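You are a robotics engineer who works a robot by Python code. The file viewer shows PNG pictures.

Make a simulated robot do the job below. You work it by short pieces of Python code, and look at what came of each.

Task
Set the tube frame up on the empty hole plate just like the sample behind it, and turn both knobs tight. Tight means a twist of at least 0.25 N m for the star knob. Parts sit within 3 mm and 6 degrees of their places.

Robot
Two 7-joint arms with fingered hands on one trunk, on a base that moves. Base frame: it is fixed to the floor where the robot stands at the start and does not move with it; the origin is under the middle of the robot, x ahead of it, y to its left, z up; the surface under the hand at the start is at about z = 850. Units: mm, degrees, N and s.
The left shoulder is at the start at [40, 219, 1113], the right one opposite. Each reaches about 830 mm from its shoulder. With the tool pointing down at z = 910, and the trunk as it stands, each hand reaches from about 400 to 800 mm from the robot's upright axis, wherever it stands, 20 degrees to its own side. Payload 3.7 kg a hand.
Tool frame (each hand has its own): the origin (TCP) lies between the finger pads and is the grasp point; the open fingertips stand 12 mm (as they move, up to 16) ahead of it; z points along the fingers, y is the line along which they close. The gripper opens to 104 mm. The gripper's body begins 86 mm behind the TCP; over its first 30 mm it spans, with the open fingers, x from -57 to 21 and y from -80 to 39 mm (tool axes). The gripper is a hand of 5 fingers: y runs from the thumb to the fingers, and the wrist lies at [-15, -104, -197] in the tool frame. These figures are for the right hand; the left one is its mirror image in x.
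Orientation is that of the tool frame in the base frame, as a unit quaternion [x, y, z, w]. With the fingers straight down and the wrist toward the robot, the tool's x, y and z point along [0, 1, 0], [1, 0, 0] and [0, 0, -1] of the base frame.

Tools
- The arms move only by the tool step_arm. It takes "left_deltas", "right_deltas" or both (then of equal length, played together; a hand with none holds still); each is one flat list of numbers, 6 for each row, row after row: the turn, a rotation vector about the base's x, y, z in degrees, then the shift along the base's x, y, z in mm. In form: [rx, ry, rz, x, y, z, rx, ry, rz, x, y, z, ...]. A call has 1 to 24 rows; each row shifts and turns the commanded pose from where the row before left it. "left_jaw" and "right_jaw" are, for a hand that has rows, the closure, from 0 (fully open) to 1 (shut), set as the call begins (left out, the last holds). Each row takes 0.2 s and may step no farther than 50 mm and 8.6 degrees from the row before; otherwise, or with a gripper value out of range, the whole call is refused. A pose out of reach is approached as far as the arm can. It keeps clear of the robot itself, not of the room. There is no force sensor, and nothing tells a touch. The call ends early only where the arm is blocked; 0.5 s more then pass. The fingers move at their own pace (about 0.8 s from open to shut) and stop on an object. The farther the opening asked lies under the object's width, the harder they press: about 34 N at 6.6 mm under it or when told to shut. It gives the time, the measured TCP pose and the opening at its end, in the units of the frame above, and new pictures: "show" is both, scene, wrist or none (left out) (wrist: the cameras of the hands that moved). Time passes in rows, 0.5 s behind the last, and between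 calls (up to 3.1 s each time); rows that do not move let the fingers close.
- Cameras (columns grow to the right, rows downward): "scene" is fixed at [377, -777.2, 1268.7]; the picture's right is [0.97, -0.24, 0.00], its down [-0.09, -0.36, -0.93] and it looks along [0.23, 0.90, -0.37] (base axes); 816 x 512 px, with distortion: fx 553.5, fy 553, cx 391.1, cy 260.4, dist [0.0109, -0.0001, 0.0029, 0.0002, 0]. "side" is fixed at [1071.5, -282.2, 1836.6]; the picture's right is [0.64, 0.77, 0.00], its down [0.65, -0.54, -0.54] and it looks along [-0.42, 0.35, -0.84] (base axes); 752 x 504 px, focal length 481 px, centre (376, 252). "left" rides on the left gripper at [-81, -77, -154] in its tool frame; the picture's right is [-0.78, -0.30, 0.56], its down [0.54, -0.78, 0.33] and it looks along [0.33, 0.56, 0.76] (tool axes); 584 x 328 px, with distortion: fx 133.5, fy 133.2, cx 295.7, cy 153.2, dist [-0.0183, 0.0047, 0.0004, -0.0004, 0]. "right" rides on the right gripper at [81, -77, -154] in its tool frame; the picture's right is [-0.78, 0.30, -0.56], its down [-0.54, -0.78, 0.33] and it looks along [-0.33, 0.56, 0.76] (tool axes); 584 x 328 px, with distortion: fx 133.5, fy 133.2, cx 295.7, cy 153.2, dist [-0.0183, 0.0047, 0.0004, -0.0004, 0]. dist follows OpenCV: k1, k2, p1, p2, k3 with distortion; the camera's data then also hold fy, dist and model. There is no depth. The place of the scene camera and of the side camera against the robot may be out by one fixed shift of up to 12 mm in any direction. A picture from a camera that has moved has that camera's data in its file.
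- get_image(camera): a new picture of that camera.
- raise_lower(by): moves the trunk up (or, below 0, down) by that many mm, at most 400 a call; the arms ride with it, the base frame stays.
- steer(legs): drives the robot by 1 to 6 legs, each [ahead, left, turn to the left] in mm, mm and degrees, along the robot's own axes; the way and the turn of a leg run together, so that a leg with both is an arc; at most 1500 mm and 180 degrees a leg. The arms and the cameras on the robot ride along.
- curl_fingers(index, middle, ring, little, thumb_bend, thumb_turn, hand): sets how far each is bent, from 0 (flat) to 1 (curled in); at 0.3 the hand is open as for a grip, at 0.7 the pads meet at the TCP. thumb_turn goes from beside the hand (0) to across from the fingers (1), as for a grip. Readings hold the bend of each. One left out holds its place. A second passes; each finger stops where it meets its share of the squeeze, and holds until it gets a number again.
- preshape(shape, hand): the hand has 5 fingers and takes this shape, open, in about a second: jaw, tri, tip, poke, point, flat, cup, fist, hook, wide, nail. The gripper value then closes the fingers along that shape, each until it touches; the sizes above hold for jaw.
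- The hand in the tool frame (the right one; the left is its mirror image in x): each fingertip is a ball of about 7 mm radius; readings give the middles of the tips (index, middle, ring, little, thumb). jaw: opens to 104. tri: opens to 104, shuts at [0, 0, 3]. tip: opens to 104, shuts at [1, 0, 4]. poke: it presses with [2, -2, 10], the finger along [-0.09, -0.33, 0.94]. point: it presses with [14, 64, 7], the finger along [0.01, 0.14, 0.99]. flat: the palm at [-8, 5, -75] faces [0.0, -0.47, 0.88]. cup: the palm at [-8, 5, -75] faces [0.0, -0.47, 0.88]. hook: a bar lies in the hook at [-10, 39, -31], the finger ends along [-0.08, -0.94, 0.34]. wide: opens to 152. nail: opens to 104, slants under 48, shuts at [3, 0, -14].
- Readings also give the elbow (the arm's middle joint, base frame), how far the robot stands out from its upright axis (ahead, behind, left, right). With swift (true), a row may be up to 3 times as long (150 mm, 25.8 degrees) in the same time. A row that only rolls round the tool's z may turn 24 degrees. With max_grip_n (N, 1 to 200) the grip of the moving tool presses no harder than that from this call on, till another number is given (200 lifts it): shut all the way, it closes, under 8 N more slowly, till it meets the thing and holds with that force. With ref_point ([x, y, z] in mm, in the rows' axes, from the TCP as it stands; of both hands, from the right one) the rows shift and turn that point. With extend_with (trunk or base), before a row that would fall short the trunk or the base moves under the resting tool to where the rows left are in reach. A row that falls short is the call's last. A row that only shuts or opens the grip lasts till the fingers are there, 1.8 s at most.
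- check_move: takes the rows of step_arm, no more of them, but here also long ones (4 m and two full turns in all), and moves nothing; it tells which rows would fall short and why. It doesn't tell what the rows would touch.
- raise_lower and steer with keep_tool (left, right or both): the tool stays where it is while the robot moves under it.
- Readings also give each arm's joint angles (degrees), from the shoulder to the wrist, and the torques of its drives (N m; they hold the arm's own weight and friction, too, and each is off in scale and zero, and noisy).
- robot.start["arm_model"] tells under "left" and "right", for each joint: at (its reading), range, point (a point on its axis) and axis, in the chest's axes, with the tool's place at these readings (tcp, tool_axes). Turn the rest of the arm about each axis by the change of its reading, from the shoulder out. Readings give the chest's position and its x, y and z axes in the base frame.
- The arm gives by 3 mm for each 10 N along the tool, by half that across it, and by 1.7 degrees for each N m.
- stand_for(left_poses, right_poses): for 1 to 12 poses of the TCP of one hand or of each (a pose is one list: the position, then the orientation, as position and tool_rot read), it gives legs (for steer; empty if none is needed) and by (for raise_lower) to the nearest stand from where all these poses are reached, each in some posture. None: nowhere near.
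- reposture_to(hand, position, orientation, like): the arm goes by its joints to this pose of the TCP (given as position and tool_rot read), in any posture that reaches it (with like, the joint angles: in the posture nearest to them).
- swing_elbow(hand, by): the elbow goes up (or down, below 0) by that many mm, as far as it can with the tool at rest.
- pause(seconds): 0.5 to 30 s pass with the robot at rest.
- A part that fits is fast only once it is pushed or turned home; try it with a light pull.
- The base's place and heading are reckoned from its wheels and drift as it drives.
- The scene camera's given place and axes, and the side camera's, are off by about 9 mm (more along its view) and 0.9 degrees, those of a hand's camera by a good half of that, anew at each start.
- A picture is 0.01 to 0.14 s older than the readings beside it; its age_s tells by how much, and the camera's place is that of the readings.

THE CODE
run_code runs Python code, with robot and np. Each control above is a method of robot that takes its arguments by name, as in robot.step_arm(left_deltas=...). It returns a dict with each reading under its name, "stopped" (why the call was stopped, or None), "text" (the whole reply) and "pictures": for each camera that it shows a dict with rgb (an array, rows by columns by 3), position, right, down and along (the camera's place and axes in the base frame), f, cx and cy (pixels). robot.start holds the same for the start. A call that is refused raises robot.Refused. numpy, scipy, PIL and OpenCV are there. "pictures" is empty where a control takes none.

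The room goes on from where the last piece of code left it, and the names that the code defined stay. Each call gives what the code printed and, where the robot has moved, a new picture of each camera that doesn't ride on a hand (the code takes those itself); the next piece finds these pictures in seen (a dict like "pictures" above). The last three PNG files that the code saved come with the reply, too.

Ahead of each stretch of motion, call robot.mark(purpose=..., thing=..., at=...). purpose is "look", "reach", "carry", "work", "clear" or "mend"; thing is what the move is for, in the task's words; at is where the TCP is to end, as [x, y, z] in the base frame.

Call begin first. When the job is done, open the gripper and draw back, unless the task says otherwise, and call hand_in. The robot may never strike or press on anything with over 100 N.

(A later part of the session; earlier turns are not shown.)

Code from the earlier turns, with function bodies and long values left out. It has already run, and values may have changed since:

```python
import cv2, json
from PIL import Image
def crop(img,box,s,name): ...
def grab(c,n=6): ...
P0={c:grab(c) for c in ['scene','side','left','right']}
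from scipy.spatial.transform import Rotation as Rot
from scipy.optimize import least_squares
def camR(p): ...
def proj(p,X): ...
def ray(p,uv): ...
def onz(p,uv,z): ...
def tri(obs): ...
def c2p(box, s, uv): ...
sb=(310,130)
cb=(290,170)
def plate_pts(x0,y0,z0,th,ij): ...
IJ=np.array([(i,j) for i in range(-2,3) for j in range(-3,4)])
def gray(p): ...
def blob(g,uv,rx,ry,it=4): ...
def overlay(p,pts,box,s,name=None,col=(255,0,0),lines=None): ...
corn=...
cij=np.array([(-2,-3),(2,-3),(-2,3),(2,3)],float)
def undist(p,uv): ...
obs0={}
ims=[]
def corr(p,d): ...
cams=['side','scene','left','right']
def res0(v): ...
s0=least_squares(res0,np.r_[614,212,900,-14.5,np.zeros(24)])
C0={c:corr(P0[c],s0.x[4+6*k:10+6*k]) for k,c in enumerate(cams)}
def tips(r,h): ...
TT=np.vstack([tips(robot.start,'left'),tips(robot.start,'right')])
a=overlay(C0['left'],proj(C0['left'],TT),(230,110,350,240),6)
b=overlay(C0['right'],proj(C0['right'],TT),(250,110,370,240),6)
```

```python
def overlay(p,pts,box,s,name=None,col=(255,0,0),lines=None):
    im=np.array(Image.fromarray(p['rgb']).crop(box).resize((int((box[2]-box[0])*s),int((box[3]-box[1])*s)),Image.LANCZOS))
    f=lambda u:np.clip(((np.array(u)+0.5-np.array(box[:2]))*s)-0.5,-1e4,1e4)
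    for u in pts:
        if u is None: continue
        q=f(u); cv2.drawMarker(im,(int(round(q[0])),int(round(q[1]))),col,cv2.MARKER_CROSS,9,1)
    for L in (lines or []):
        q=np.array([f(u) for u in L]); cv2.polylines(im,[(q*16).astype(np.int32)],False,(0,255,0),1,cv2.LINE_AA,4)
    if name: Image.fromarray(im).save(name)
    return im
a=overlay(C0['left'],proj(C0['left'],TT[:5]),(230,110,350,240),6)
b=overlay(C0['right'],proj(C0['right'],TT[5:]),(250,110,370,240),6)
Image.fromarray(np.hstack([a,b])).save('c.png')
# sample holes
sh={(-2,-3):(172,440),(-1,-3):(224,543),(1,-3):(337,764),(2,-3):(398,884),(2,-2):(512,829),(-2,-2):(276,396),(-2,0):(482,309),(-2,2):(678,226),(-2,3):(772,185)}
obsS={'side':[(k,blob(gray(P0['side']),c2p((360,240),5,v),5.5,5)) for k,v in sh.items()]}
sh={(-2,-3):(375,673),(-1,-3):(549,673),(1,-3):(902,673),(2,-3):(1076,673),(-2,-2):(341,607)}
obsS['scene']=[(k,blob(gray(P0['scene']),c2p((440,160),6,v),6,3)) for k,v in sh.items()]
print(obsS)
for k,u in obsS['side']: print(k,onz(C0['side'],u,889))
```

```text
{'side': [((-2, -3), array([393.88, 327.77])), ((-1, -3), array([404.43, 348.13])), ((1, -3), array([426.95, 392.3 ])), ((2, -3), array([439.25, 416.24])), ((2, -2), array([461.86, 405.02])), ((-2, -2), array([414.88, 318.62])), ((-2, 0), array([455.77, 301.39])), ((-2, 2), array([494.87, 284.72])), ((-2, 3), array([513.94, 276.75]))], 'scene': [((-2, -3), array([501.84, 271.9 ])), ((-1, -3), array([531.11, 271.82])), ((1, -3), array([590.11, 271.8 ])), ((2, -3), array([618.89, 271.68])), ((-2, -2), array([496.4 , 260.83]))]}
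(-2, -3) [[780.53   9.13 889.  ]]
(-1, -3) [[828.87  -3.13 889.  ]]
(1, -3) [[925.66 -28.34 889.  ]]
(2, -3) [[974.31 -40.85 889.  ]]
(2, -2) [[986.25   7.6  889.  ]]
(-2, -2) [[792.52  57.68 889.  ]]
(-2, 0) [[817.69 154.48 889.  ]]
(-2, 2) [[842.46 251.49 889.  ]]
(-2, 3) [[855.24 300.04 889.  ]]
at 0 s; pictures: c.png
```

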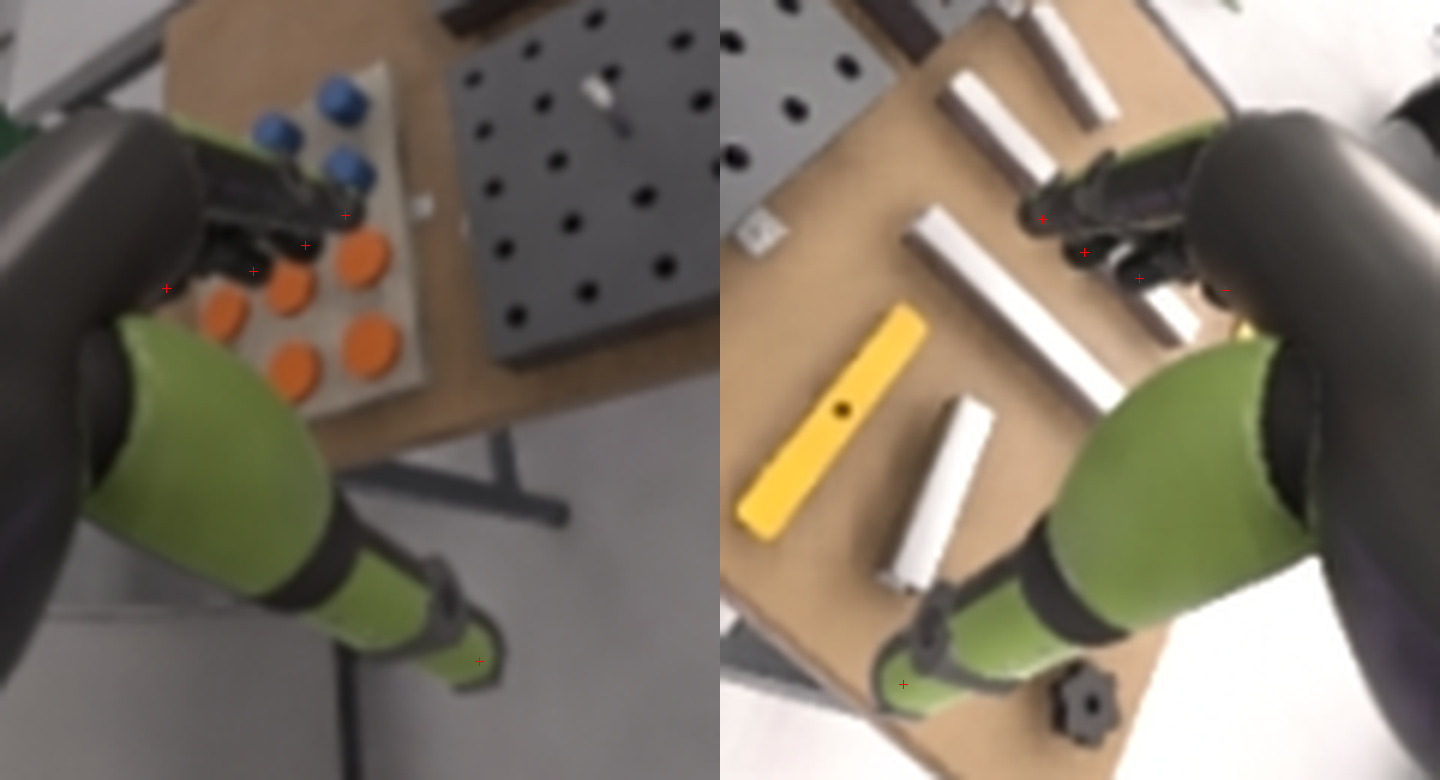

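```python
tipobs={'scene':[(TT[9],c2p((220,20),7,(150,974)))],
'side':[(TT[4],c2p((360,0),7,(788-630,319))),(TT[0],c2p((360,0),7,(1022-630,512))),(TT[5],c2p((230,110),7,(452,495))),(TT[6],c2p((230,110),7,(402,528))),(TT[7],c2p((230,110),7,(347,548)))],
'left':[(TT[4],c2p((230,110),6,(474,657))),(TT[0],c2p((230,110),6,(343,211))),(TT[1],c2p((230,110),6,(302,240)))],
'right':[(TT[9],c2p((250,110),6,(906-720,683))),(TT[5],c2p((250,110),6,(1040-720,216))),(TT[6],c2p((250,110),6,(1084-720,248)))]}
def res1(v):
    r=[]
    for k,c in enumerate(cams):
        d=v[7+6*k:13+6*k]; q=corr(P0[c],d)
        r.append((proj(q,plate_pts(*v[:4],[o[0] for o in obs0[c]]))-np.array([o[1] for o in obs0[c]])).ravel()/0.2)
        if c in obsS: r.append((proj(q,plate_pts(v[4],v[5],v[2],v[6],[o[0] for o in obsS[c]]))-np.array([o[1] for o in obsS[c]])).ravel()/0.2)
        r.append((proj(q,[o[0] for o in tipobs[c]])-np.array([o[1] for o in tipobs[c]])).ravel()/0.7)
        r.append(d/np.array([8,8,10,.6,.6,.6] if k<2 else [3,3,3,.35,.35,.35]))
    return np.concatenate(r)
s1=least_squares(res1,np.r_[s0.x[:4],914,130,-14.5,s0.x[4:]])
print(s1.x[:7]); print(s1.x[7:].reshape(4,6)); print(np.sqrt(np.mean(s1.fun**2))*0.2, np.sqrt(np.diag(np.linalg.inv(s1.jac.T@s1.jac)))[:7])
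D={c:s1.x[7+6*k:13+6*k] for k,c in enumerate(cams)}
C0={c:corr(P0[c],D[c]) for c in cams}
for c in cams: print(c,(proj(C0[c],[o[0] for o in tipobs[c]])-np.array([o[1] for o in tipobs[c]])).round(1).tolist())
PL=s1.x[:4].copy(); SM=np.array([s1.x[4],s1.x[5],s1.x[2],s1.x[6]])
def l2w(F,L):
    L=np.atleast_2d(np.array(L,float)); return L@Rot.from_euler('z',F[3],degrees=True).as_matrix().T+F[:3]
def w2l(F,X):
    X=np.atleast_2d(np.array(X,float)); return (X-F[:3])@Rot.from_euler('z',F[3],degrees=True).as_matrix()
def rect(p,F,z,ur,vr,s=4,grid=10,name=None):
    # picture: right = +v (plate long axis), down = +u
    us=np.arange(ur[0],ur[1],1/s); vs=np.arange(vr[0],vr[1],1/s); U,V=np.meshgrid(us,vs,indexing='ij')
    uv=proj(p,l2w(F,np.c_[U.ravel(),V.ravel(),np.full(U.size,z)])).astype(np.float32)
    im=cv2.remap(p['rgb'],uv[:,0].reshape(U.shape),uv[:,1].reshape(U.shape),cv2.INTER_CUBIC)
    if grid:
        for u in np.arange(np.ceil(ur[0]/grid)*grid,ur[1],grid):
            for v in np.arange(np.ceil(vr[0]/grid)*grid,vr[1],grid):
                big=(u%50==0 and v%50==0)
                cv2.circle(im,(int(round((v-vr[0])*s)),int(round((u-ur[0])*s))),2 if big else 1,(255,0,0) if big else (0,255,0),-1)
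            if u%50==0: cv2.putText(im,'%d'%u,(2,int((u-ur[0])*s)+4),0,0.45,(255,255,0),1)
        for v in np.arange(np.ceil(vr[0]/50)*50,vr[1],50): cv2.putText(im,'%d'%v,(int((v-vr[0])*s)-10,12),0,0.45,(255,255,0),1)
    if name: Image.fromarray(im).save(name)
    return im
# heights on the sample
sa=(360,240);sc=(440,160)
for n,a,b in [('tube corner near',(245,434),(441,524)),('tube corner far',(420,776),(991,523)),('blue end',(284,626),(736,568)),('knob',(523,484),(656,326)),('knob2',(743,390),(577,241)),('blue',(387,320),(317,448))]:
    X,e=tri([(C0['side'],c2p(sa,5,a)),(C0['scene'],c2p(sc,6,b))]); print(n,w2l(SM,X),e)
print(w2l(PL,SM[:3]))
```

```text
[617.42 205.47 891.45 -14.51 912.63 128.9  -14.5 ]
[[ 0.45  6.52  1.19 -0.08  0.24  0.76]
 [ 1.5  10.68 -8.43  0.13 -0.38 -0.27]
 [ 2.28  3.06 -6.35  0.18 -0.28 -0.34]
 [-0.15 -3.29 -2.76  0.66  0.4   0.04]]
0.14795464931743524 [0.58 0.6  0.58 0.13 0.56 1.11 0.14]
side [[-0.7, -0.1], [-0.4, 0.5], [-0.8, -1.0], [-0.4, -0.5], [-0.2, -0.1]]
scene [[-0.3, -1.3]]
left [[0.2, -0.9], [0.3, 0.5], [0.6, 0.5]]
right [[-0.6, -1.5], [-0.1, 0.2], [-0.5, 0.3]]
tube corner near [[ -78.02 -128.96   36.84]] [[-0.0, -0.8], [0.9, 0.5]]
tube corner far [[  75.98 -132.93   39.52]] [[-0.0, 0.2], [-0.2, -0.1]]
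blue end [[   0.06 -150.61   32.1 ]] [[0.0, -0.4], [0.4, 0.2]]
knob [[ -0.24 -50.24  72.72]] [[-0.0, -0.2], [0.2, 0.1]]
knob2 [[ 0.53 49.82 71.55]] [[-0.0, -0.4], [0.3, 0.2]]
blue [[-100.51  -50.71   33.21]] [[-0.0, -0.5], [0.5, 0.3]]
[[304.98  -0.19   0.  ]]
at 0 s; pictures: none, as the robot has not moved
```

```python
rect(C0['side'],SM,37,(-125,125),(-175,175),4,name='a.png')
rect(C0['side'],SM,12,(-125,125),(-175,175),4,name='b.png')
def rectv(p,F,v,ur,zr,s=6,grid=10,name=None):
    us=np.arange(ur[0],ur[1],1/s); zs=np.arange(zr[1],zr[0],-1/s); Z,U=np.meshgrid(zs,us,indexing='ij')
    uv=proj(p,l2w(F,np.c_[U.ravel(),np.full(U.size,v),Z.ravel()])).astype(np.float32)
    im=cv2.remap(p['rgb'],uv[:,0].reshape(U.shape),uv[:,1].reshape(U.shape),cv2.INTER_CUBIC)
    for u in np.arange(np.ceil(ur[0]/grid)*grid,ur[1],grid):
        for z in np.arange(np.ceil(zr[0]/grid)*grid,zr[1],grid):
            big=(u%50==0 and z%50==0)
            cv2.circle(im,(int(round((u-ur[0])*s)),int(round((zr[1]-z)*s))),2 if big else 1,(255,0,0) if big else (0,255,0),-1)
    if name: Image.fromarray(im).save(name)
    return im
a=rectv(C0['scene'],SM,-130,(-110,110),(-10,90))
b=rectv(C0['scene'],SM,-50,(-110,110),(-10,90))
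Image.fromarray(np.vstack([a,b])).save('c.png')
```

```text
at 0 s; pictures: a.png, b.png, c.png
```

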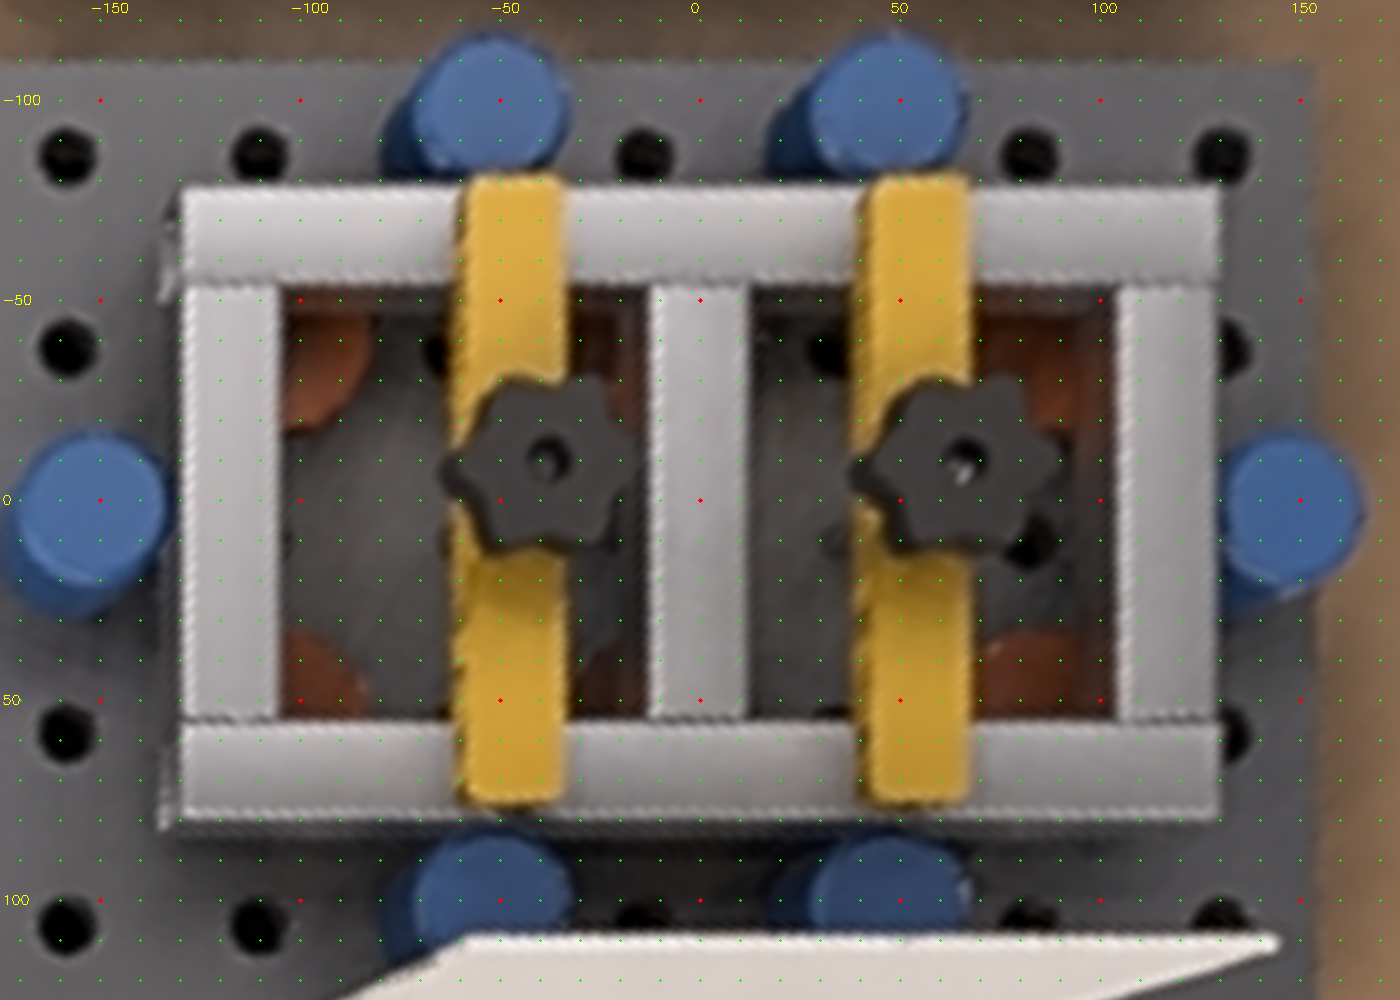

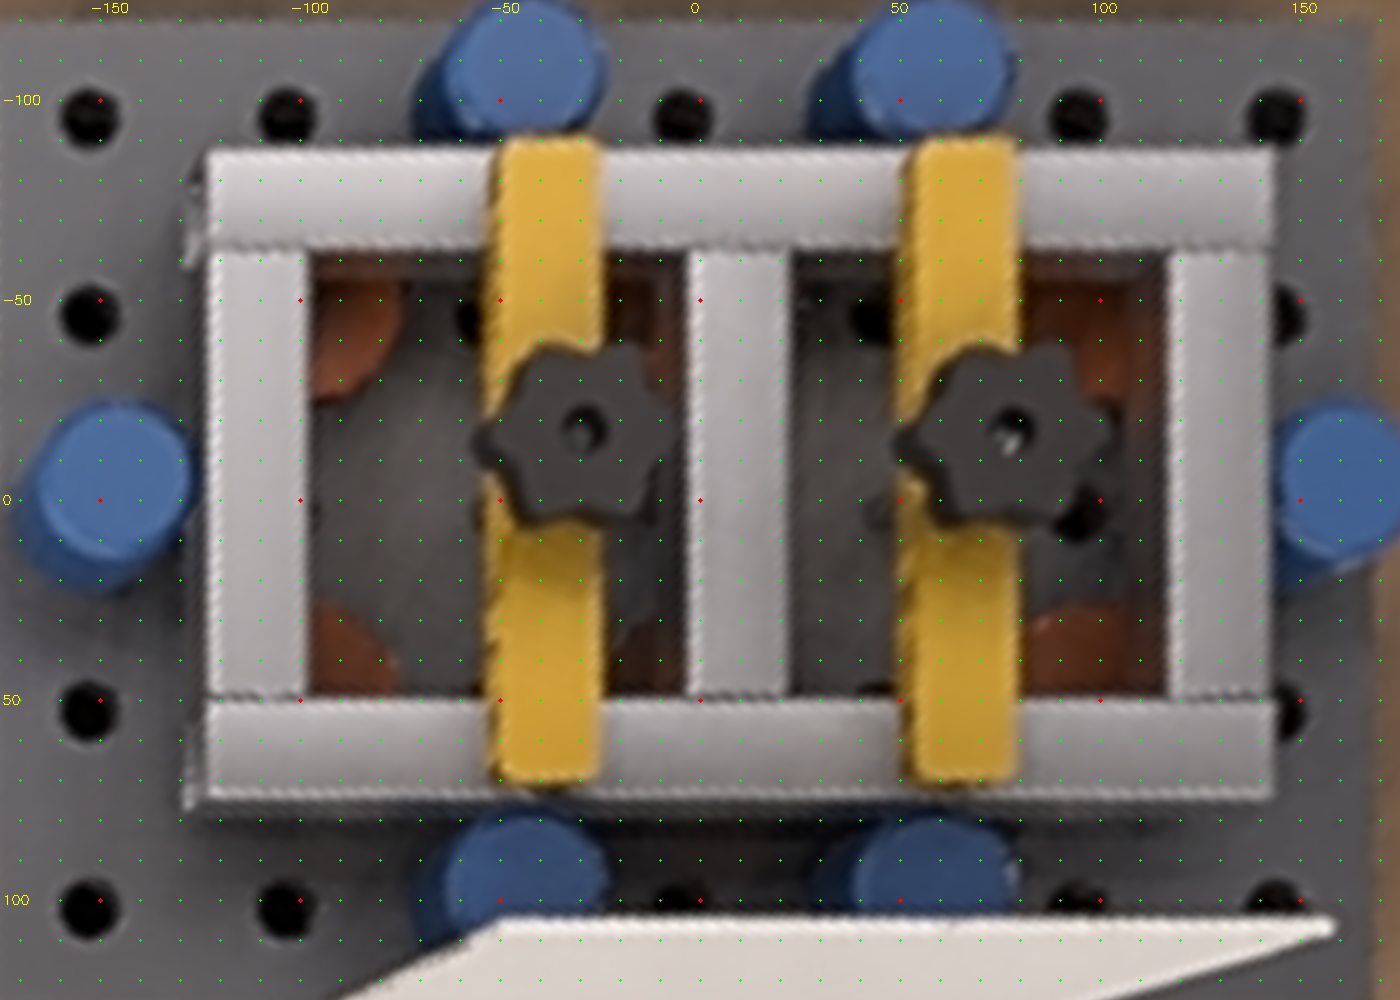

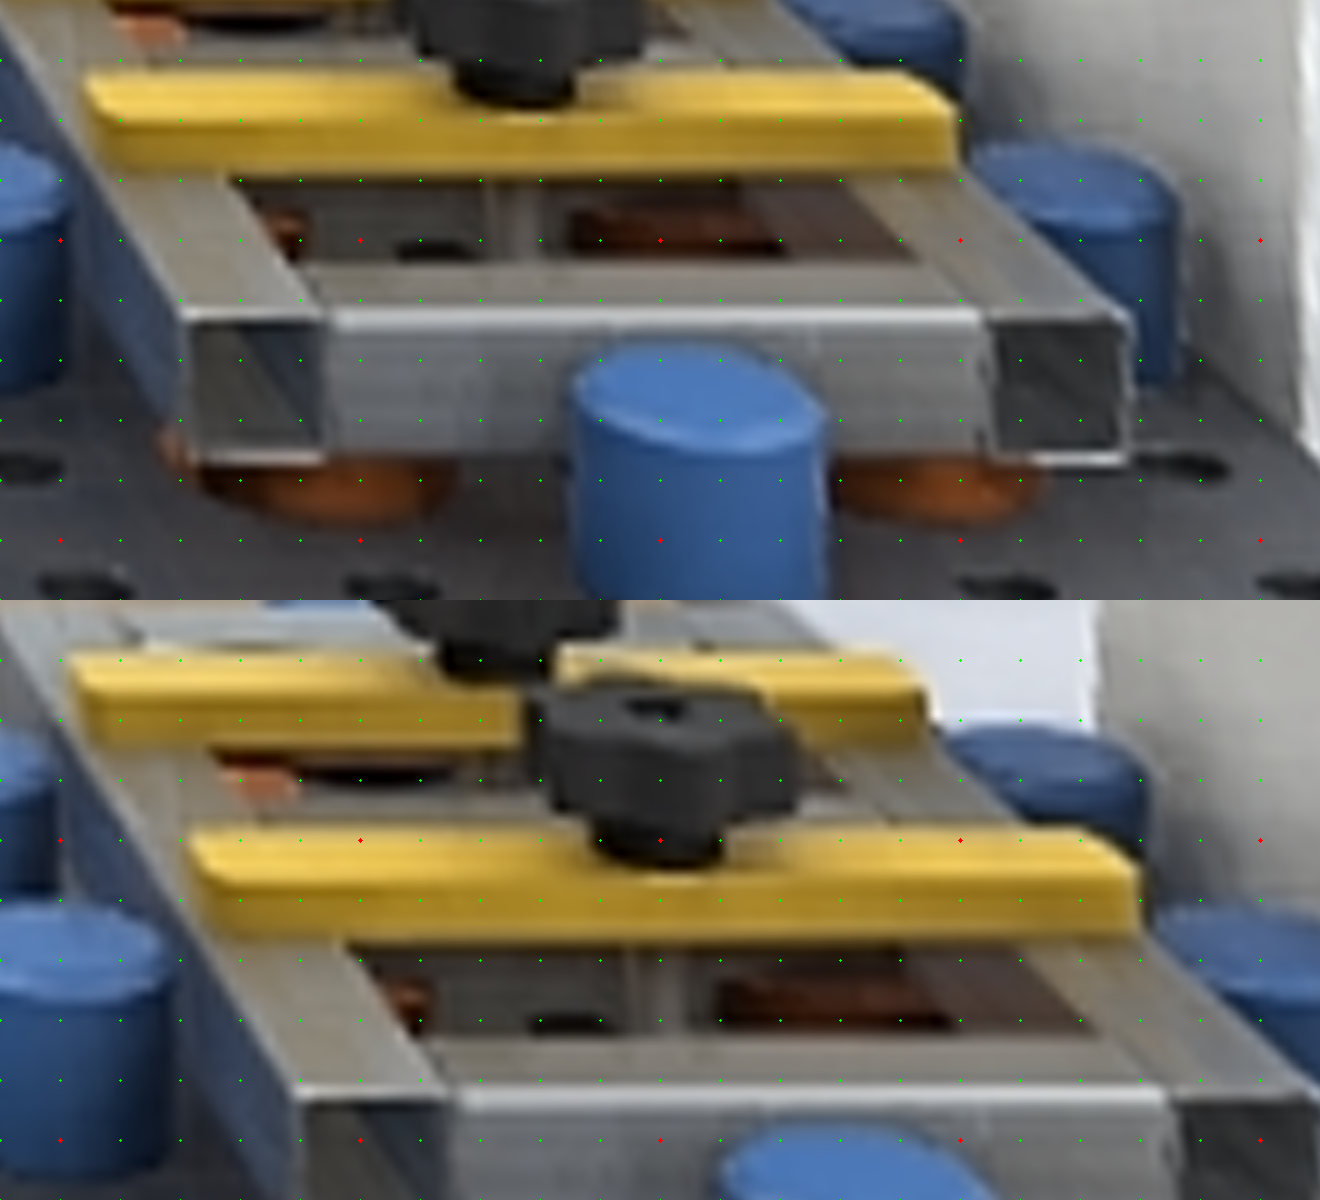

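```python
a=rectv(C0['scene'],PL,-175,(-130,130),(-50,10),5)
b=rectv(C0['scene'],PL,-50,(-130,130),(-10,80),5)
Image.fromarray(np.vstack([a,b])).save('c.png')
rect(C0['side'],PL,-15,(-140,400),(-580,-150),2.6,name='a.png')
rect(C0['side'],PL,-5,(-150,200),(160,440),3.5,name='b.png')
for n,a,b in [('or near',(830,211),(376,236)),('or2',(902,301),(564,236)),('or far',(1046,131),(398,135)),('blue',(986,381),(750,184)),('blue',(1070,485),(936,184)),('blue far',(1302,389),(906,93)),('traycorner',(1028,598),(1040,281)),('stud',(387,416),(558,297)),('stud2',(563,352),(562,208))]:
    X,e=tri([(C0['side'],c2p(sb,4.5,a)),(C0['scene'],c2p(cb,6,b))]); print(n,w2l(PL,X),X,e)
```

```text
or near [[-79.34 279.09 -14.12]] [610.51 495.54 877.33] [[0.0, 0.0], [-0.0, -0.0]]
or2 [[ -3.47 279.49 -13.88]] [684.06 476.92 877.57] [[0.1, 0.4], [-0.3, -0.2]]
or far [[-78.86 429.72 -11.6 ]] [648.71 641.25 879.85] [[-0.0, -0.1], [0.0, 0.0]]
blue [[ 73.3  276.87   7.5 ]] [757.73 455.15 898.95] [[-0.0, -0.3], [0.3, 0.2]]
blue [[148.63 278.36   6.96]] [831.03 437.73 898.41] [[-0.0, -0.3], [0.3, 0.2]]
blue far [[148.79 429.51   7.2 ]] [869.05 584.02 898.65] [[-0.0, -0.1], [0.1, 0.0]]
traycorner [[186.69 234.94 -20.67]] [857.01 386.15 870.78] [[-0.0, -0.3], [0.3, 0.2]]
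stud [[ -0.89 -49.5   63.79]] [604.15 157.78 955.24] [[0.1, 0.4], [-0.4, -0.3]]
stud2 [[-0.78 50.65 63.33]] [629.35 254.71 954.78] [[0.1, 0.3], [-0.3, -0.2]]
at 0 s; pictures: c.png, a.png, b.png
```

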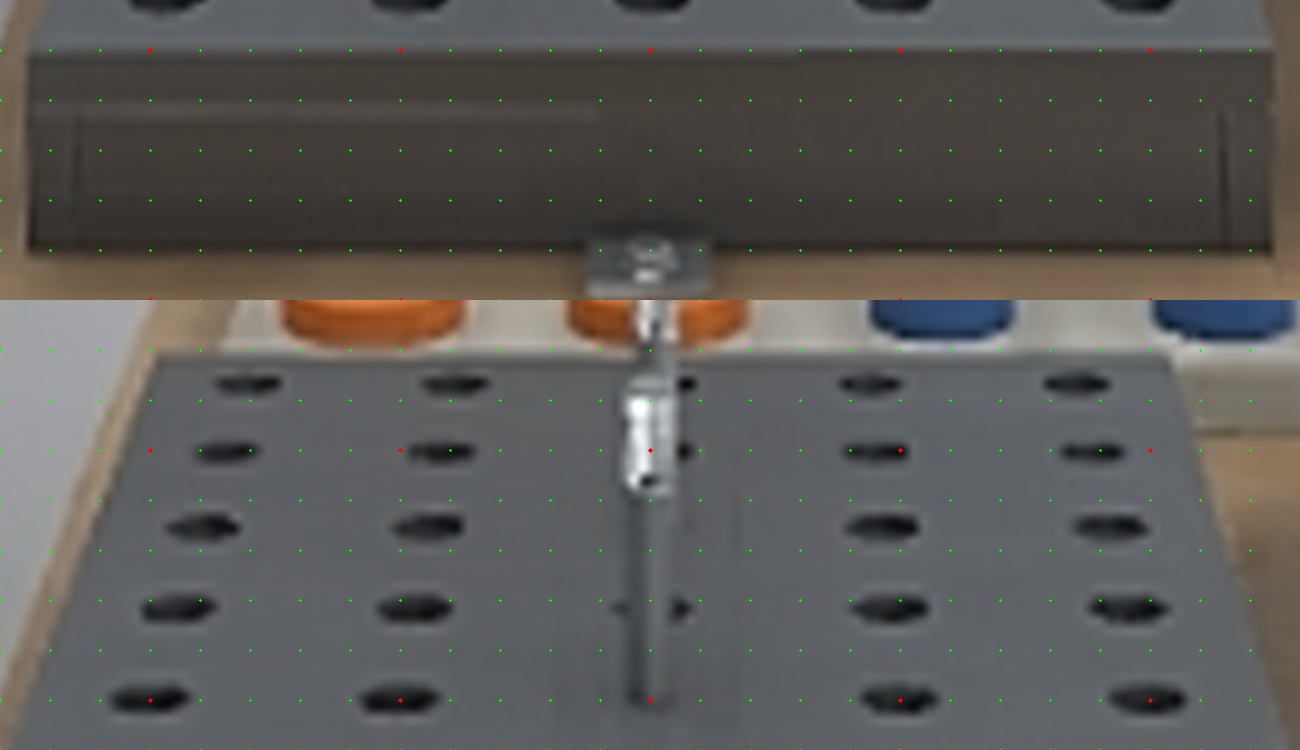

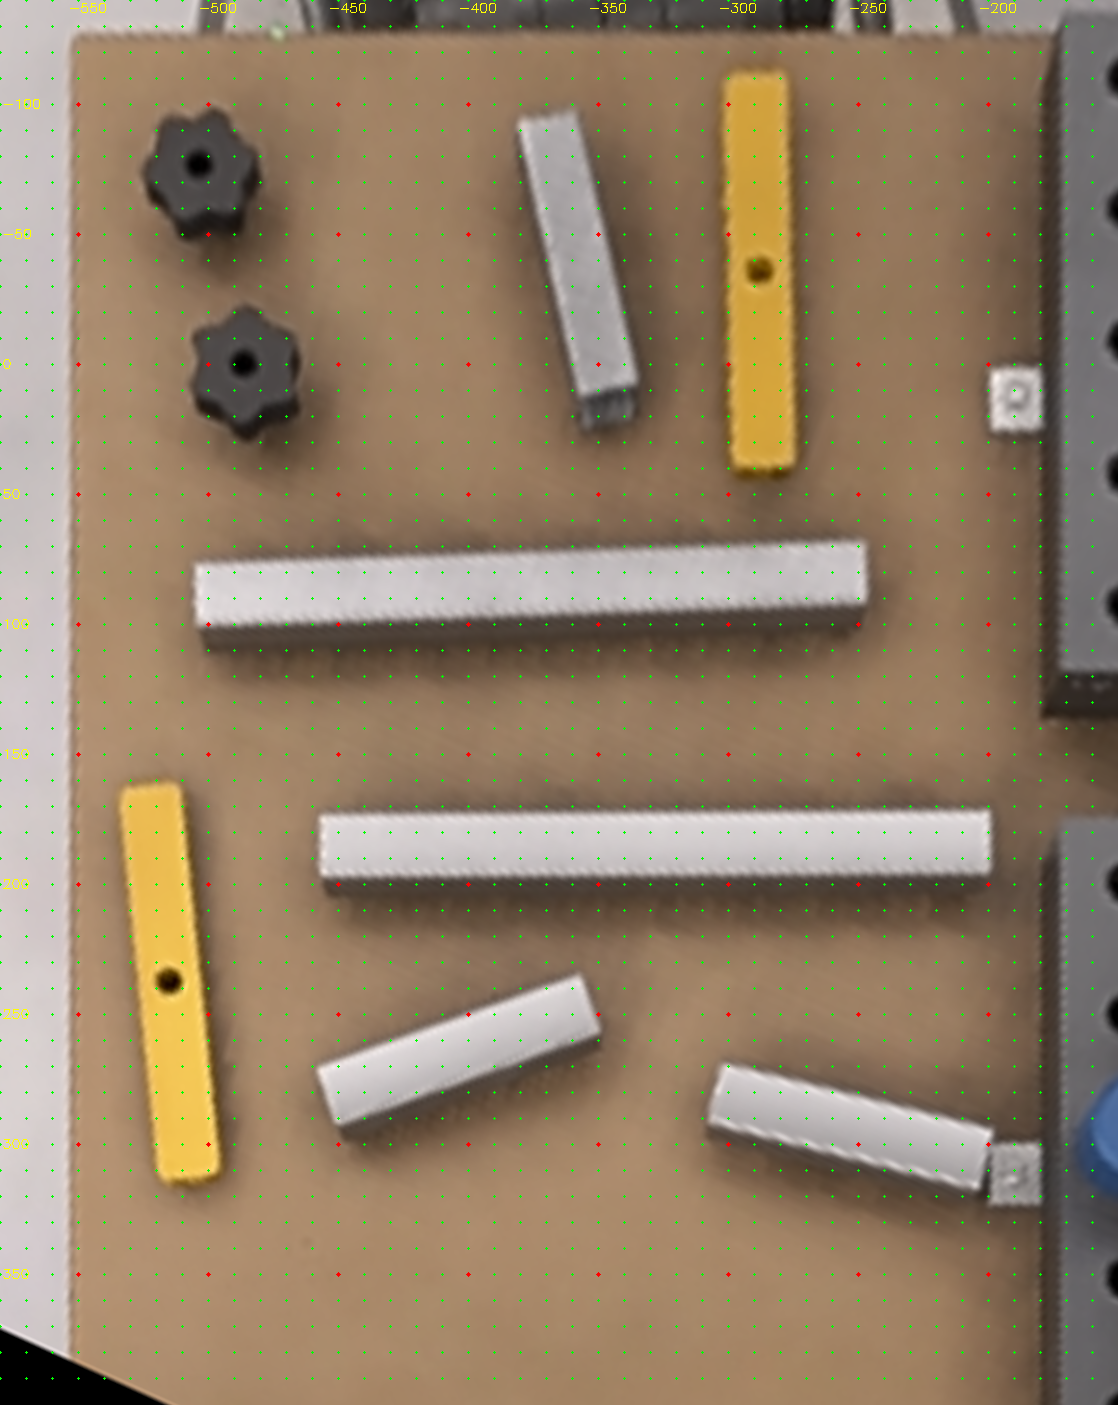

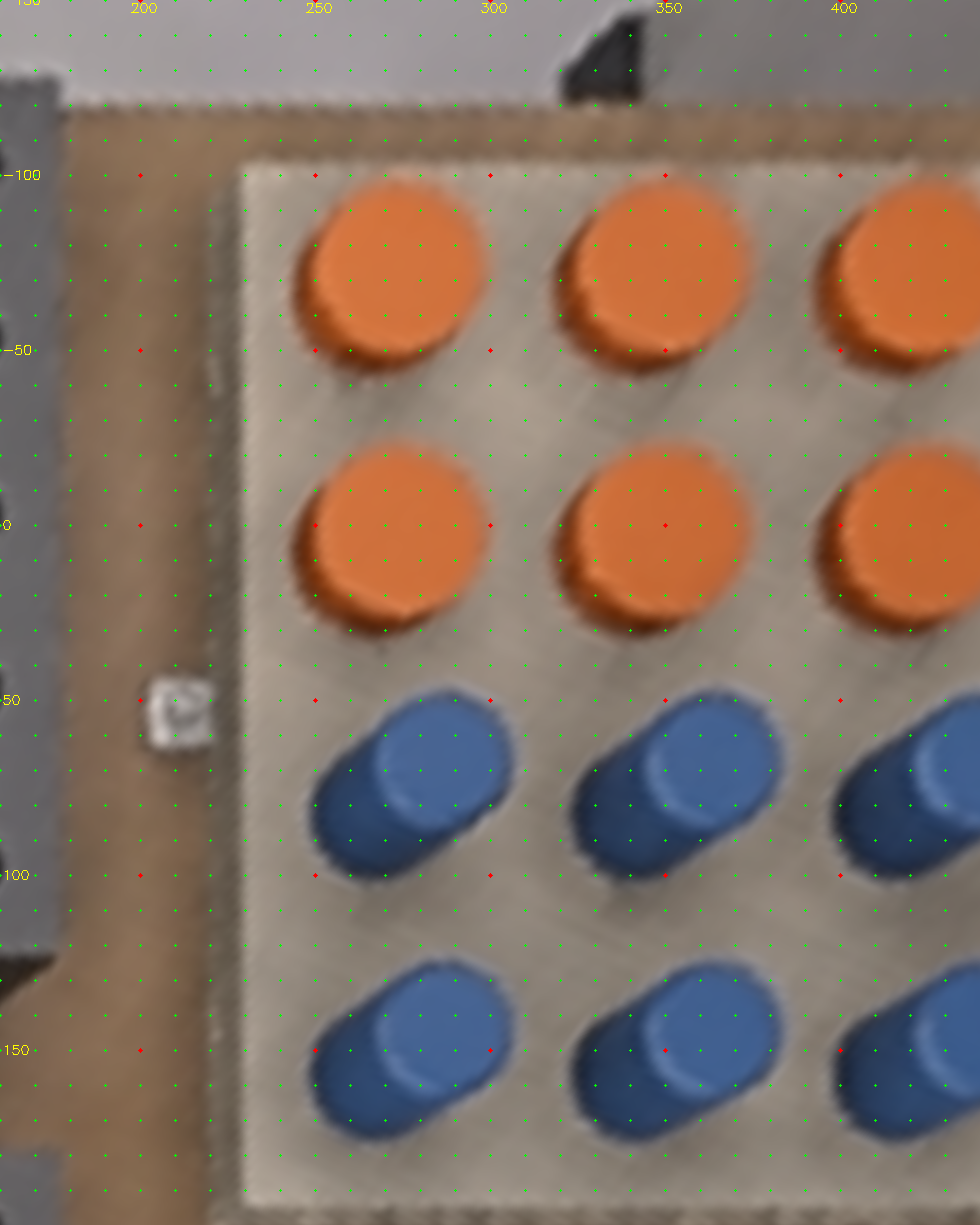

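```python
crop(P0['left']['rgb'],(260,80,584,328),4,'a.png')
crop(P0['right']['rgb'],(0,60,324,328),4,'b.png')
L=lambda u:c2p((0,0),2,u); Rr=lambda u:c2p((0,0),2,(u[0],u[1]-656))
print('robot in plate frame',w2l(PL,[0,0,0]))
for n,c,u in [('foot R','left',L((912,340))),('foot R2','left',L((1075,245))),('foot L','left',L((643,388))),('footL','right',Rr((273,915))),('footR','right',Rr((490,1093)))]:
    print(n,w2l(PL,onz(C0[c],u,15)))
for z in (100,200,300):
    print(z,onz(C0['left'],[L(u) for u in [(827,470),(850,420),(920,402),(1050,420),(860,550)]],z).round().tolist())
    print(z,onz(C0['right'],[Rr(u) for u in [(370,1105),(425,1125),(448,1180),(260,1150),(430,1300)]],z).round().tolist())
AM=robot.start['arm_model']
def fk(h,q,full=False):
    m=AM[h]; T=np.eye(4); pts=[];axs=[]
    for i in range(7):
        a=np.array(m['axis'][i]);a/=np.linalg.norm(a);p=np.array(m['point'][i])
        pts.append(T[:3,:3]@p+T[:3,3]); axs.append(T[:3,:3]@a)
        R=Rot.from_rotvec(a*np.radians(q[i]-m['at'][i])).as_matrix(); M=np.eye(4);M[:3,:3]=R;M[:3,3]=p-R@p; T=T@M
    pos=T[:3,:3]@np.array(m['tcp'])+T[:3,3]; R=T[:3,:3]@np.array(m['tool_axes']).T
    return (pos,R,np.array(pts),np.array(axs)) if full else (pos,R)
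print(fk('right',AM['right']['at']))
```

```text
robot in plate frame [[-546.27 -353.58 -891.45]]
foot R [[-100.07 -496.97 -876.45]]
foot R2 [[  79.2  -925.11 -876.45]]
foot L [[ -73.4   512.99 -876.45]]
footL [[ -99.87  495.66 -876.45]]
footR [[ -93.82 -506.34 -876.45]]
100 [[148.0, 219.0, 100.0], [251.0, 72.0, 100.0], [233.0, -109.0, 100.0], [114.0, -283.0, 100.0], [-47.0, 272.0, 100.0]]
100 [[241.0, 94.0, 100.0], [238.0, -85.0, 100.0], [118.0, -240.0, 100.0], [78.0, 252.0, 100.0], [-148.0, -349.0, 100.0]]
200 [[161.0, 221.0, 200.0], [256.0, 85.0, 200.0], [240.0, -81.0, 200.0], [130.0, -241.0, 200.0], [-17.0, 269.0, 200.0]]
200 [[250.0, 91.0, 200.0], [247.0, -72.0, 200.0], [137.0, -214.0, 200.0], [101.0, 236.0, 200.0], [-105.0, -314.0, 200.0]]
300 [[175.0, 223.0, 300.0], [262.0, 99.0, 300.0], [247.0, -53.0, 300.0], [147.0, -199.0, 300.0], [12.0, 267.0, 300.0]]
300 [[260.0, 89.0, 300.0], [257.0, -60.0, 300.0], [157.0, -188.0, 300.0], [125.0, 220.0, 300.0], [-63.0, -278.0, 300.0]]
(array([423.5, -22. ,   4.7]), array([[ 0.,  1.,  0.],
       [ 1., -0.,  0.],
       [ 0.,  0., -1.]]))
at 0 s; pictures: a.png, b.png
```

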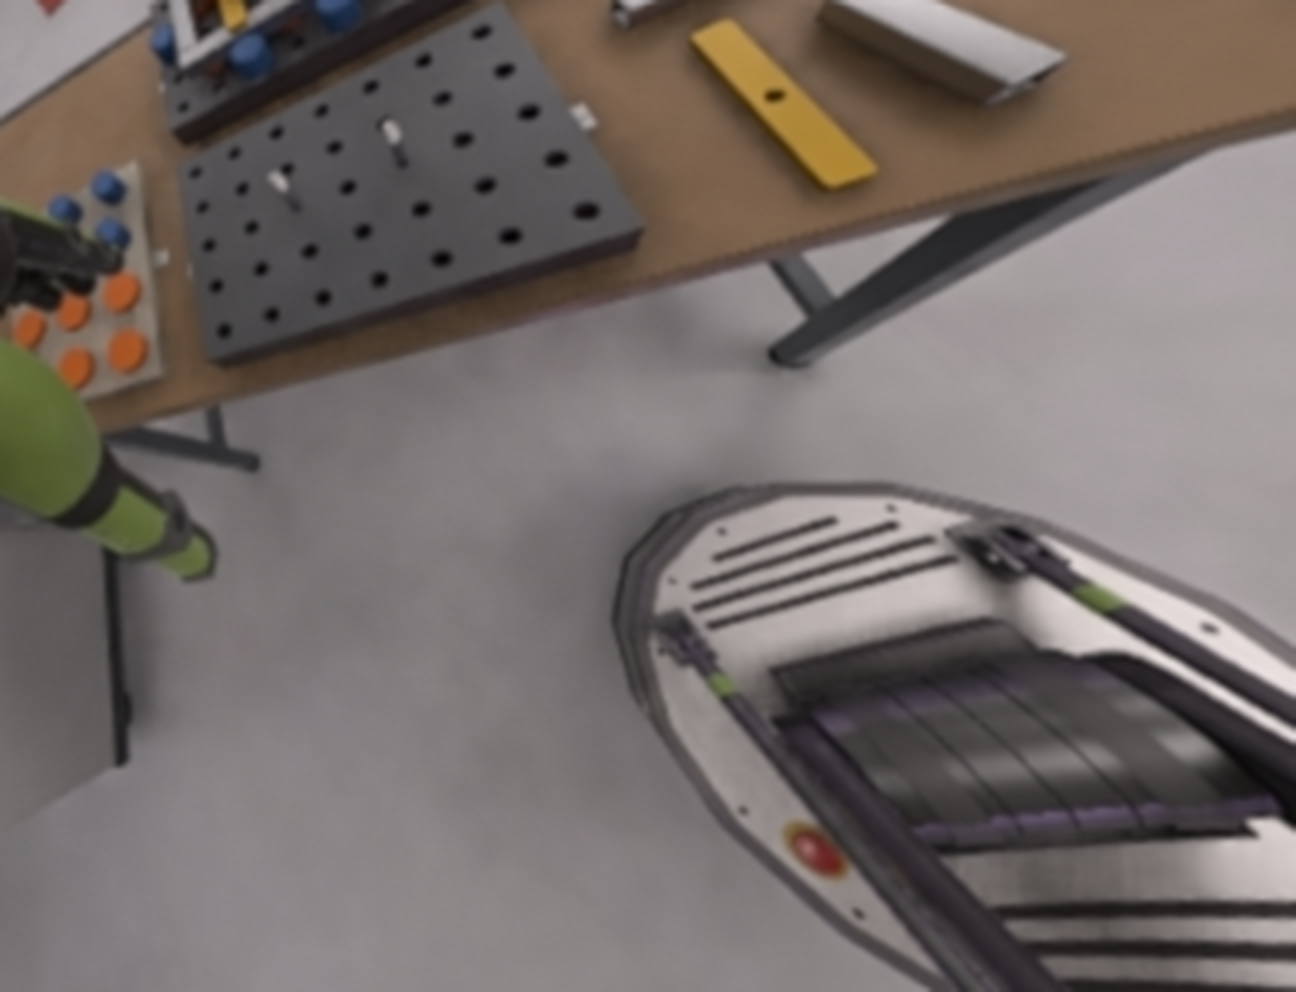

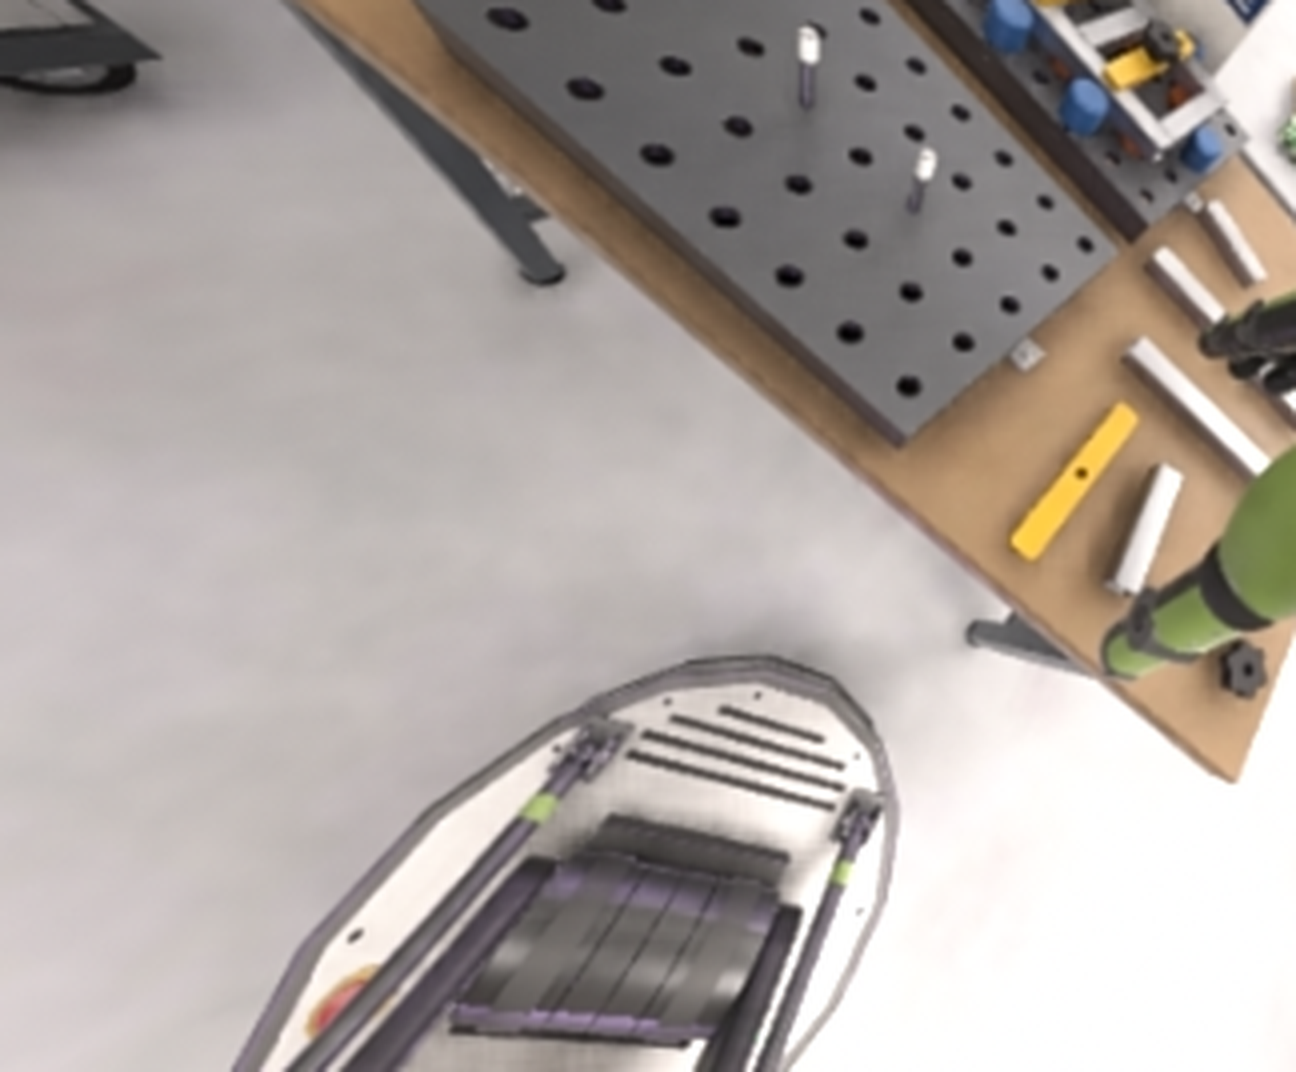

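```python
print('cab', w2l(PL,tri([(C0['scene'],(212,346)),(C0['right'],c2p((0,60),4,(158,56)))])[0]), w2l(PL,onz(C0['scene'],(238,368),0)), w2l(PL,onz(C0['side'],(500,160),100)))
print('table end',w2l(PL,onz(C0['side'],[(563,139),(720,308),(174,275)],851)))
print('sign',w2l(PL,tri([(C0['side'],c2p(sa,5,(1078,568))),(C0['scene'],c2p(sc,6,(941,35)))])[0]),w2l(PL,tri([(C0['side'],c2p(sa,5,(640,773))),(C0['scene'],c2p(sc,6,(1160,160)))])[0]))
def Rtool(yaw):  # yaw: direction of tool y in the base frame
    c,s=np.cos(np.radians(yaw)),np.sin(np.radians(yaw)); return np.array([[-s,c,0],[c,s,0],[0,0,-1.]])
def ik(h,pos,R,q0,it=60,center=0.15):
    q=np.array(q0,float); rg=np.array(AM[h]['range'],float); mid=rg.mean(1); hw=(rg[:,1]-rg[:,0])/2
    for k in range(it):
        p,Rc,pts,axs=fk(h,q,True)
        e=np.r_[(pos-p)/300,Rot.from_matrix(R@Rc.T).as_rotvec()]
        J=np.vstack([np.cross(axs,p-pts).T/300,axs.T])
        Jp=J.T@np.linalg.inv(J@J.T+1e-3*np.eye(6))
        g=-((q-mid)/hw)**5*center*(k<it-8)
        dq=Jp@e+(np.eye(7)-Jp@J)@g
        m=np.abs(dq).max()
        if m>0.3: dq*=0.3/m
        q=np.clip(q+np.degrees(dq),rg[:,0]+1,rg[:,1]-1)
    p,Rc,pts,axs=fk(h,q,True)
    err=np.linalg.norm(pos-p)+3*np.degrees(np.linalg.norm(Rot.from_matrix(R@Rc.T).as_rotvec()))
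    return q,err,np.minimum(q-rg[:,0],rg[:,1]-q).min(),pts[3]
def ikl(h,stand,L,psi,q0=None,zc=1111.8):
    # stand=(u,v,heading in plate frame)
    Rz=Rot.from_euler('z',stand[2],degrees=True).as_matrix()
    pos=Rz.T@(np.array(L,float)+[0,0,PL[2]]-np.array([stand[0],stand[1],zc]))
    return ik(h,pos,Rtool(psi-stand[2]),AM[h]['at'] if q0 is None else q0)
import time; t=time.time()
st=(-470,-40,0)
for n,L,ps in [('L1',(84,-376,-25),2),('L2',(184,-328,-25),0),('A',(-42,-358,-25),103),('B',(264,-404,-25),19),('C',(294,-253,-25),-13),('s1',(-32,-288,-30),91),('s2',(241,-515,-30),96),('k1',(-77,-504,-25),30),('pl',(-67,0,28),0),('pl',(67,0,28),0),('sh',(0,117,28),90),('sh',(0,-117,28),90),('kn',(0,50,65),-30),('kn',(0,50,65),130),('kn',(0,-50,65),-30),('kn',(0,-50,65),130)]:
    q,e,m,el=ikl('right',st,L,ps); print(n,ps,q.round(),round(e,1),round(m),el.round())
print(time.time()-t)
```

```text
cab [[-304.65  189.07 -210.42]] [[-617.49  940.38 -891.45]] [[-683.84  883.49 -791.45]]
table end [[-137.01  553.39  -40.45]
 [ 451.15  552.41  -40.45]
 [-144.83 -553.91  -40.45]]
sign [[431.67  90.46 132.39]] [[430.85 -89.87 134.94]]
L1 2 [  85.   64.  -92.   97. -116.   53. -140.] 0.0 32 [ 196. -497.  -14.]
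L2 0 [  89.   43.  -98.   71. -110.   50. -143.] 0.0 29 [ 285. -422.   -6.]
A 103 [  51.   45.  -29.   77.  -86.  107. -171.] 324.9 1 [ 229. -438. -134.]
B 19 [  84.   21.  -71.    9.  -84.   56. -171.] 191.2 1 [ 341. -317.  -27.]
C -13 [  86.    8.  -99.   20. -101.   51. -147.] 17.4 18 [ 355. -246.  -23.]
s1 91 [  47.   46.  -32.   90.  -87.   94. -171.] 251.7 1 [ 219. -440. -144.]
s2 96 [  85.   36.  -58.   20.  -77.  109. -165.] 606.2 6 [ 306. -392.  -13.]
k1 30 [  94.   96. -102.  100.  -73.   50. -171.] 155.1 1 [  28. -538.   -5.]
pl 0 [ 110.    8. -107.  116. -114.   80.  -68.] 0.0 28 [ 337. -248.  106.]
pl 0 [ 102.    9. -104.   89. -116.   73.  -93.] 0.0 32 [ 349. -251.   60.]
sh 90 [  81.   -1.  -74.   68.  -89.   68. -171.] 128.9 1 [ 353. -198.  -44.]
sh 90 [  66.   30.  -53.   91.  -88.   84. -171.] 170.2 1 [ 302. -367. -101.]
kn -30 [ 113.   -9. -108.   83.  -96.   90.  -61.] 0.0 14 [ 325. -150.  118.]
kn 130 [  90.  -21.  -58.   13.  -84.  100. -171.] 367.8 1 [329. -91.  14.]
kn -30 [ 116.    8. -111.  101. -100.   88.  -59.] 0.0 27 [ 326. -246.  134.]
kn 130 [  78.    2.  -49.   53.  -87.  108. -171.] 314.1 1 [ 352. -214.  -54.]
0.8448774814605713
at 0 s; pictures: none, as the robot has not moved
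```

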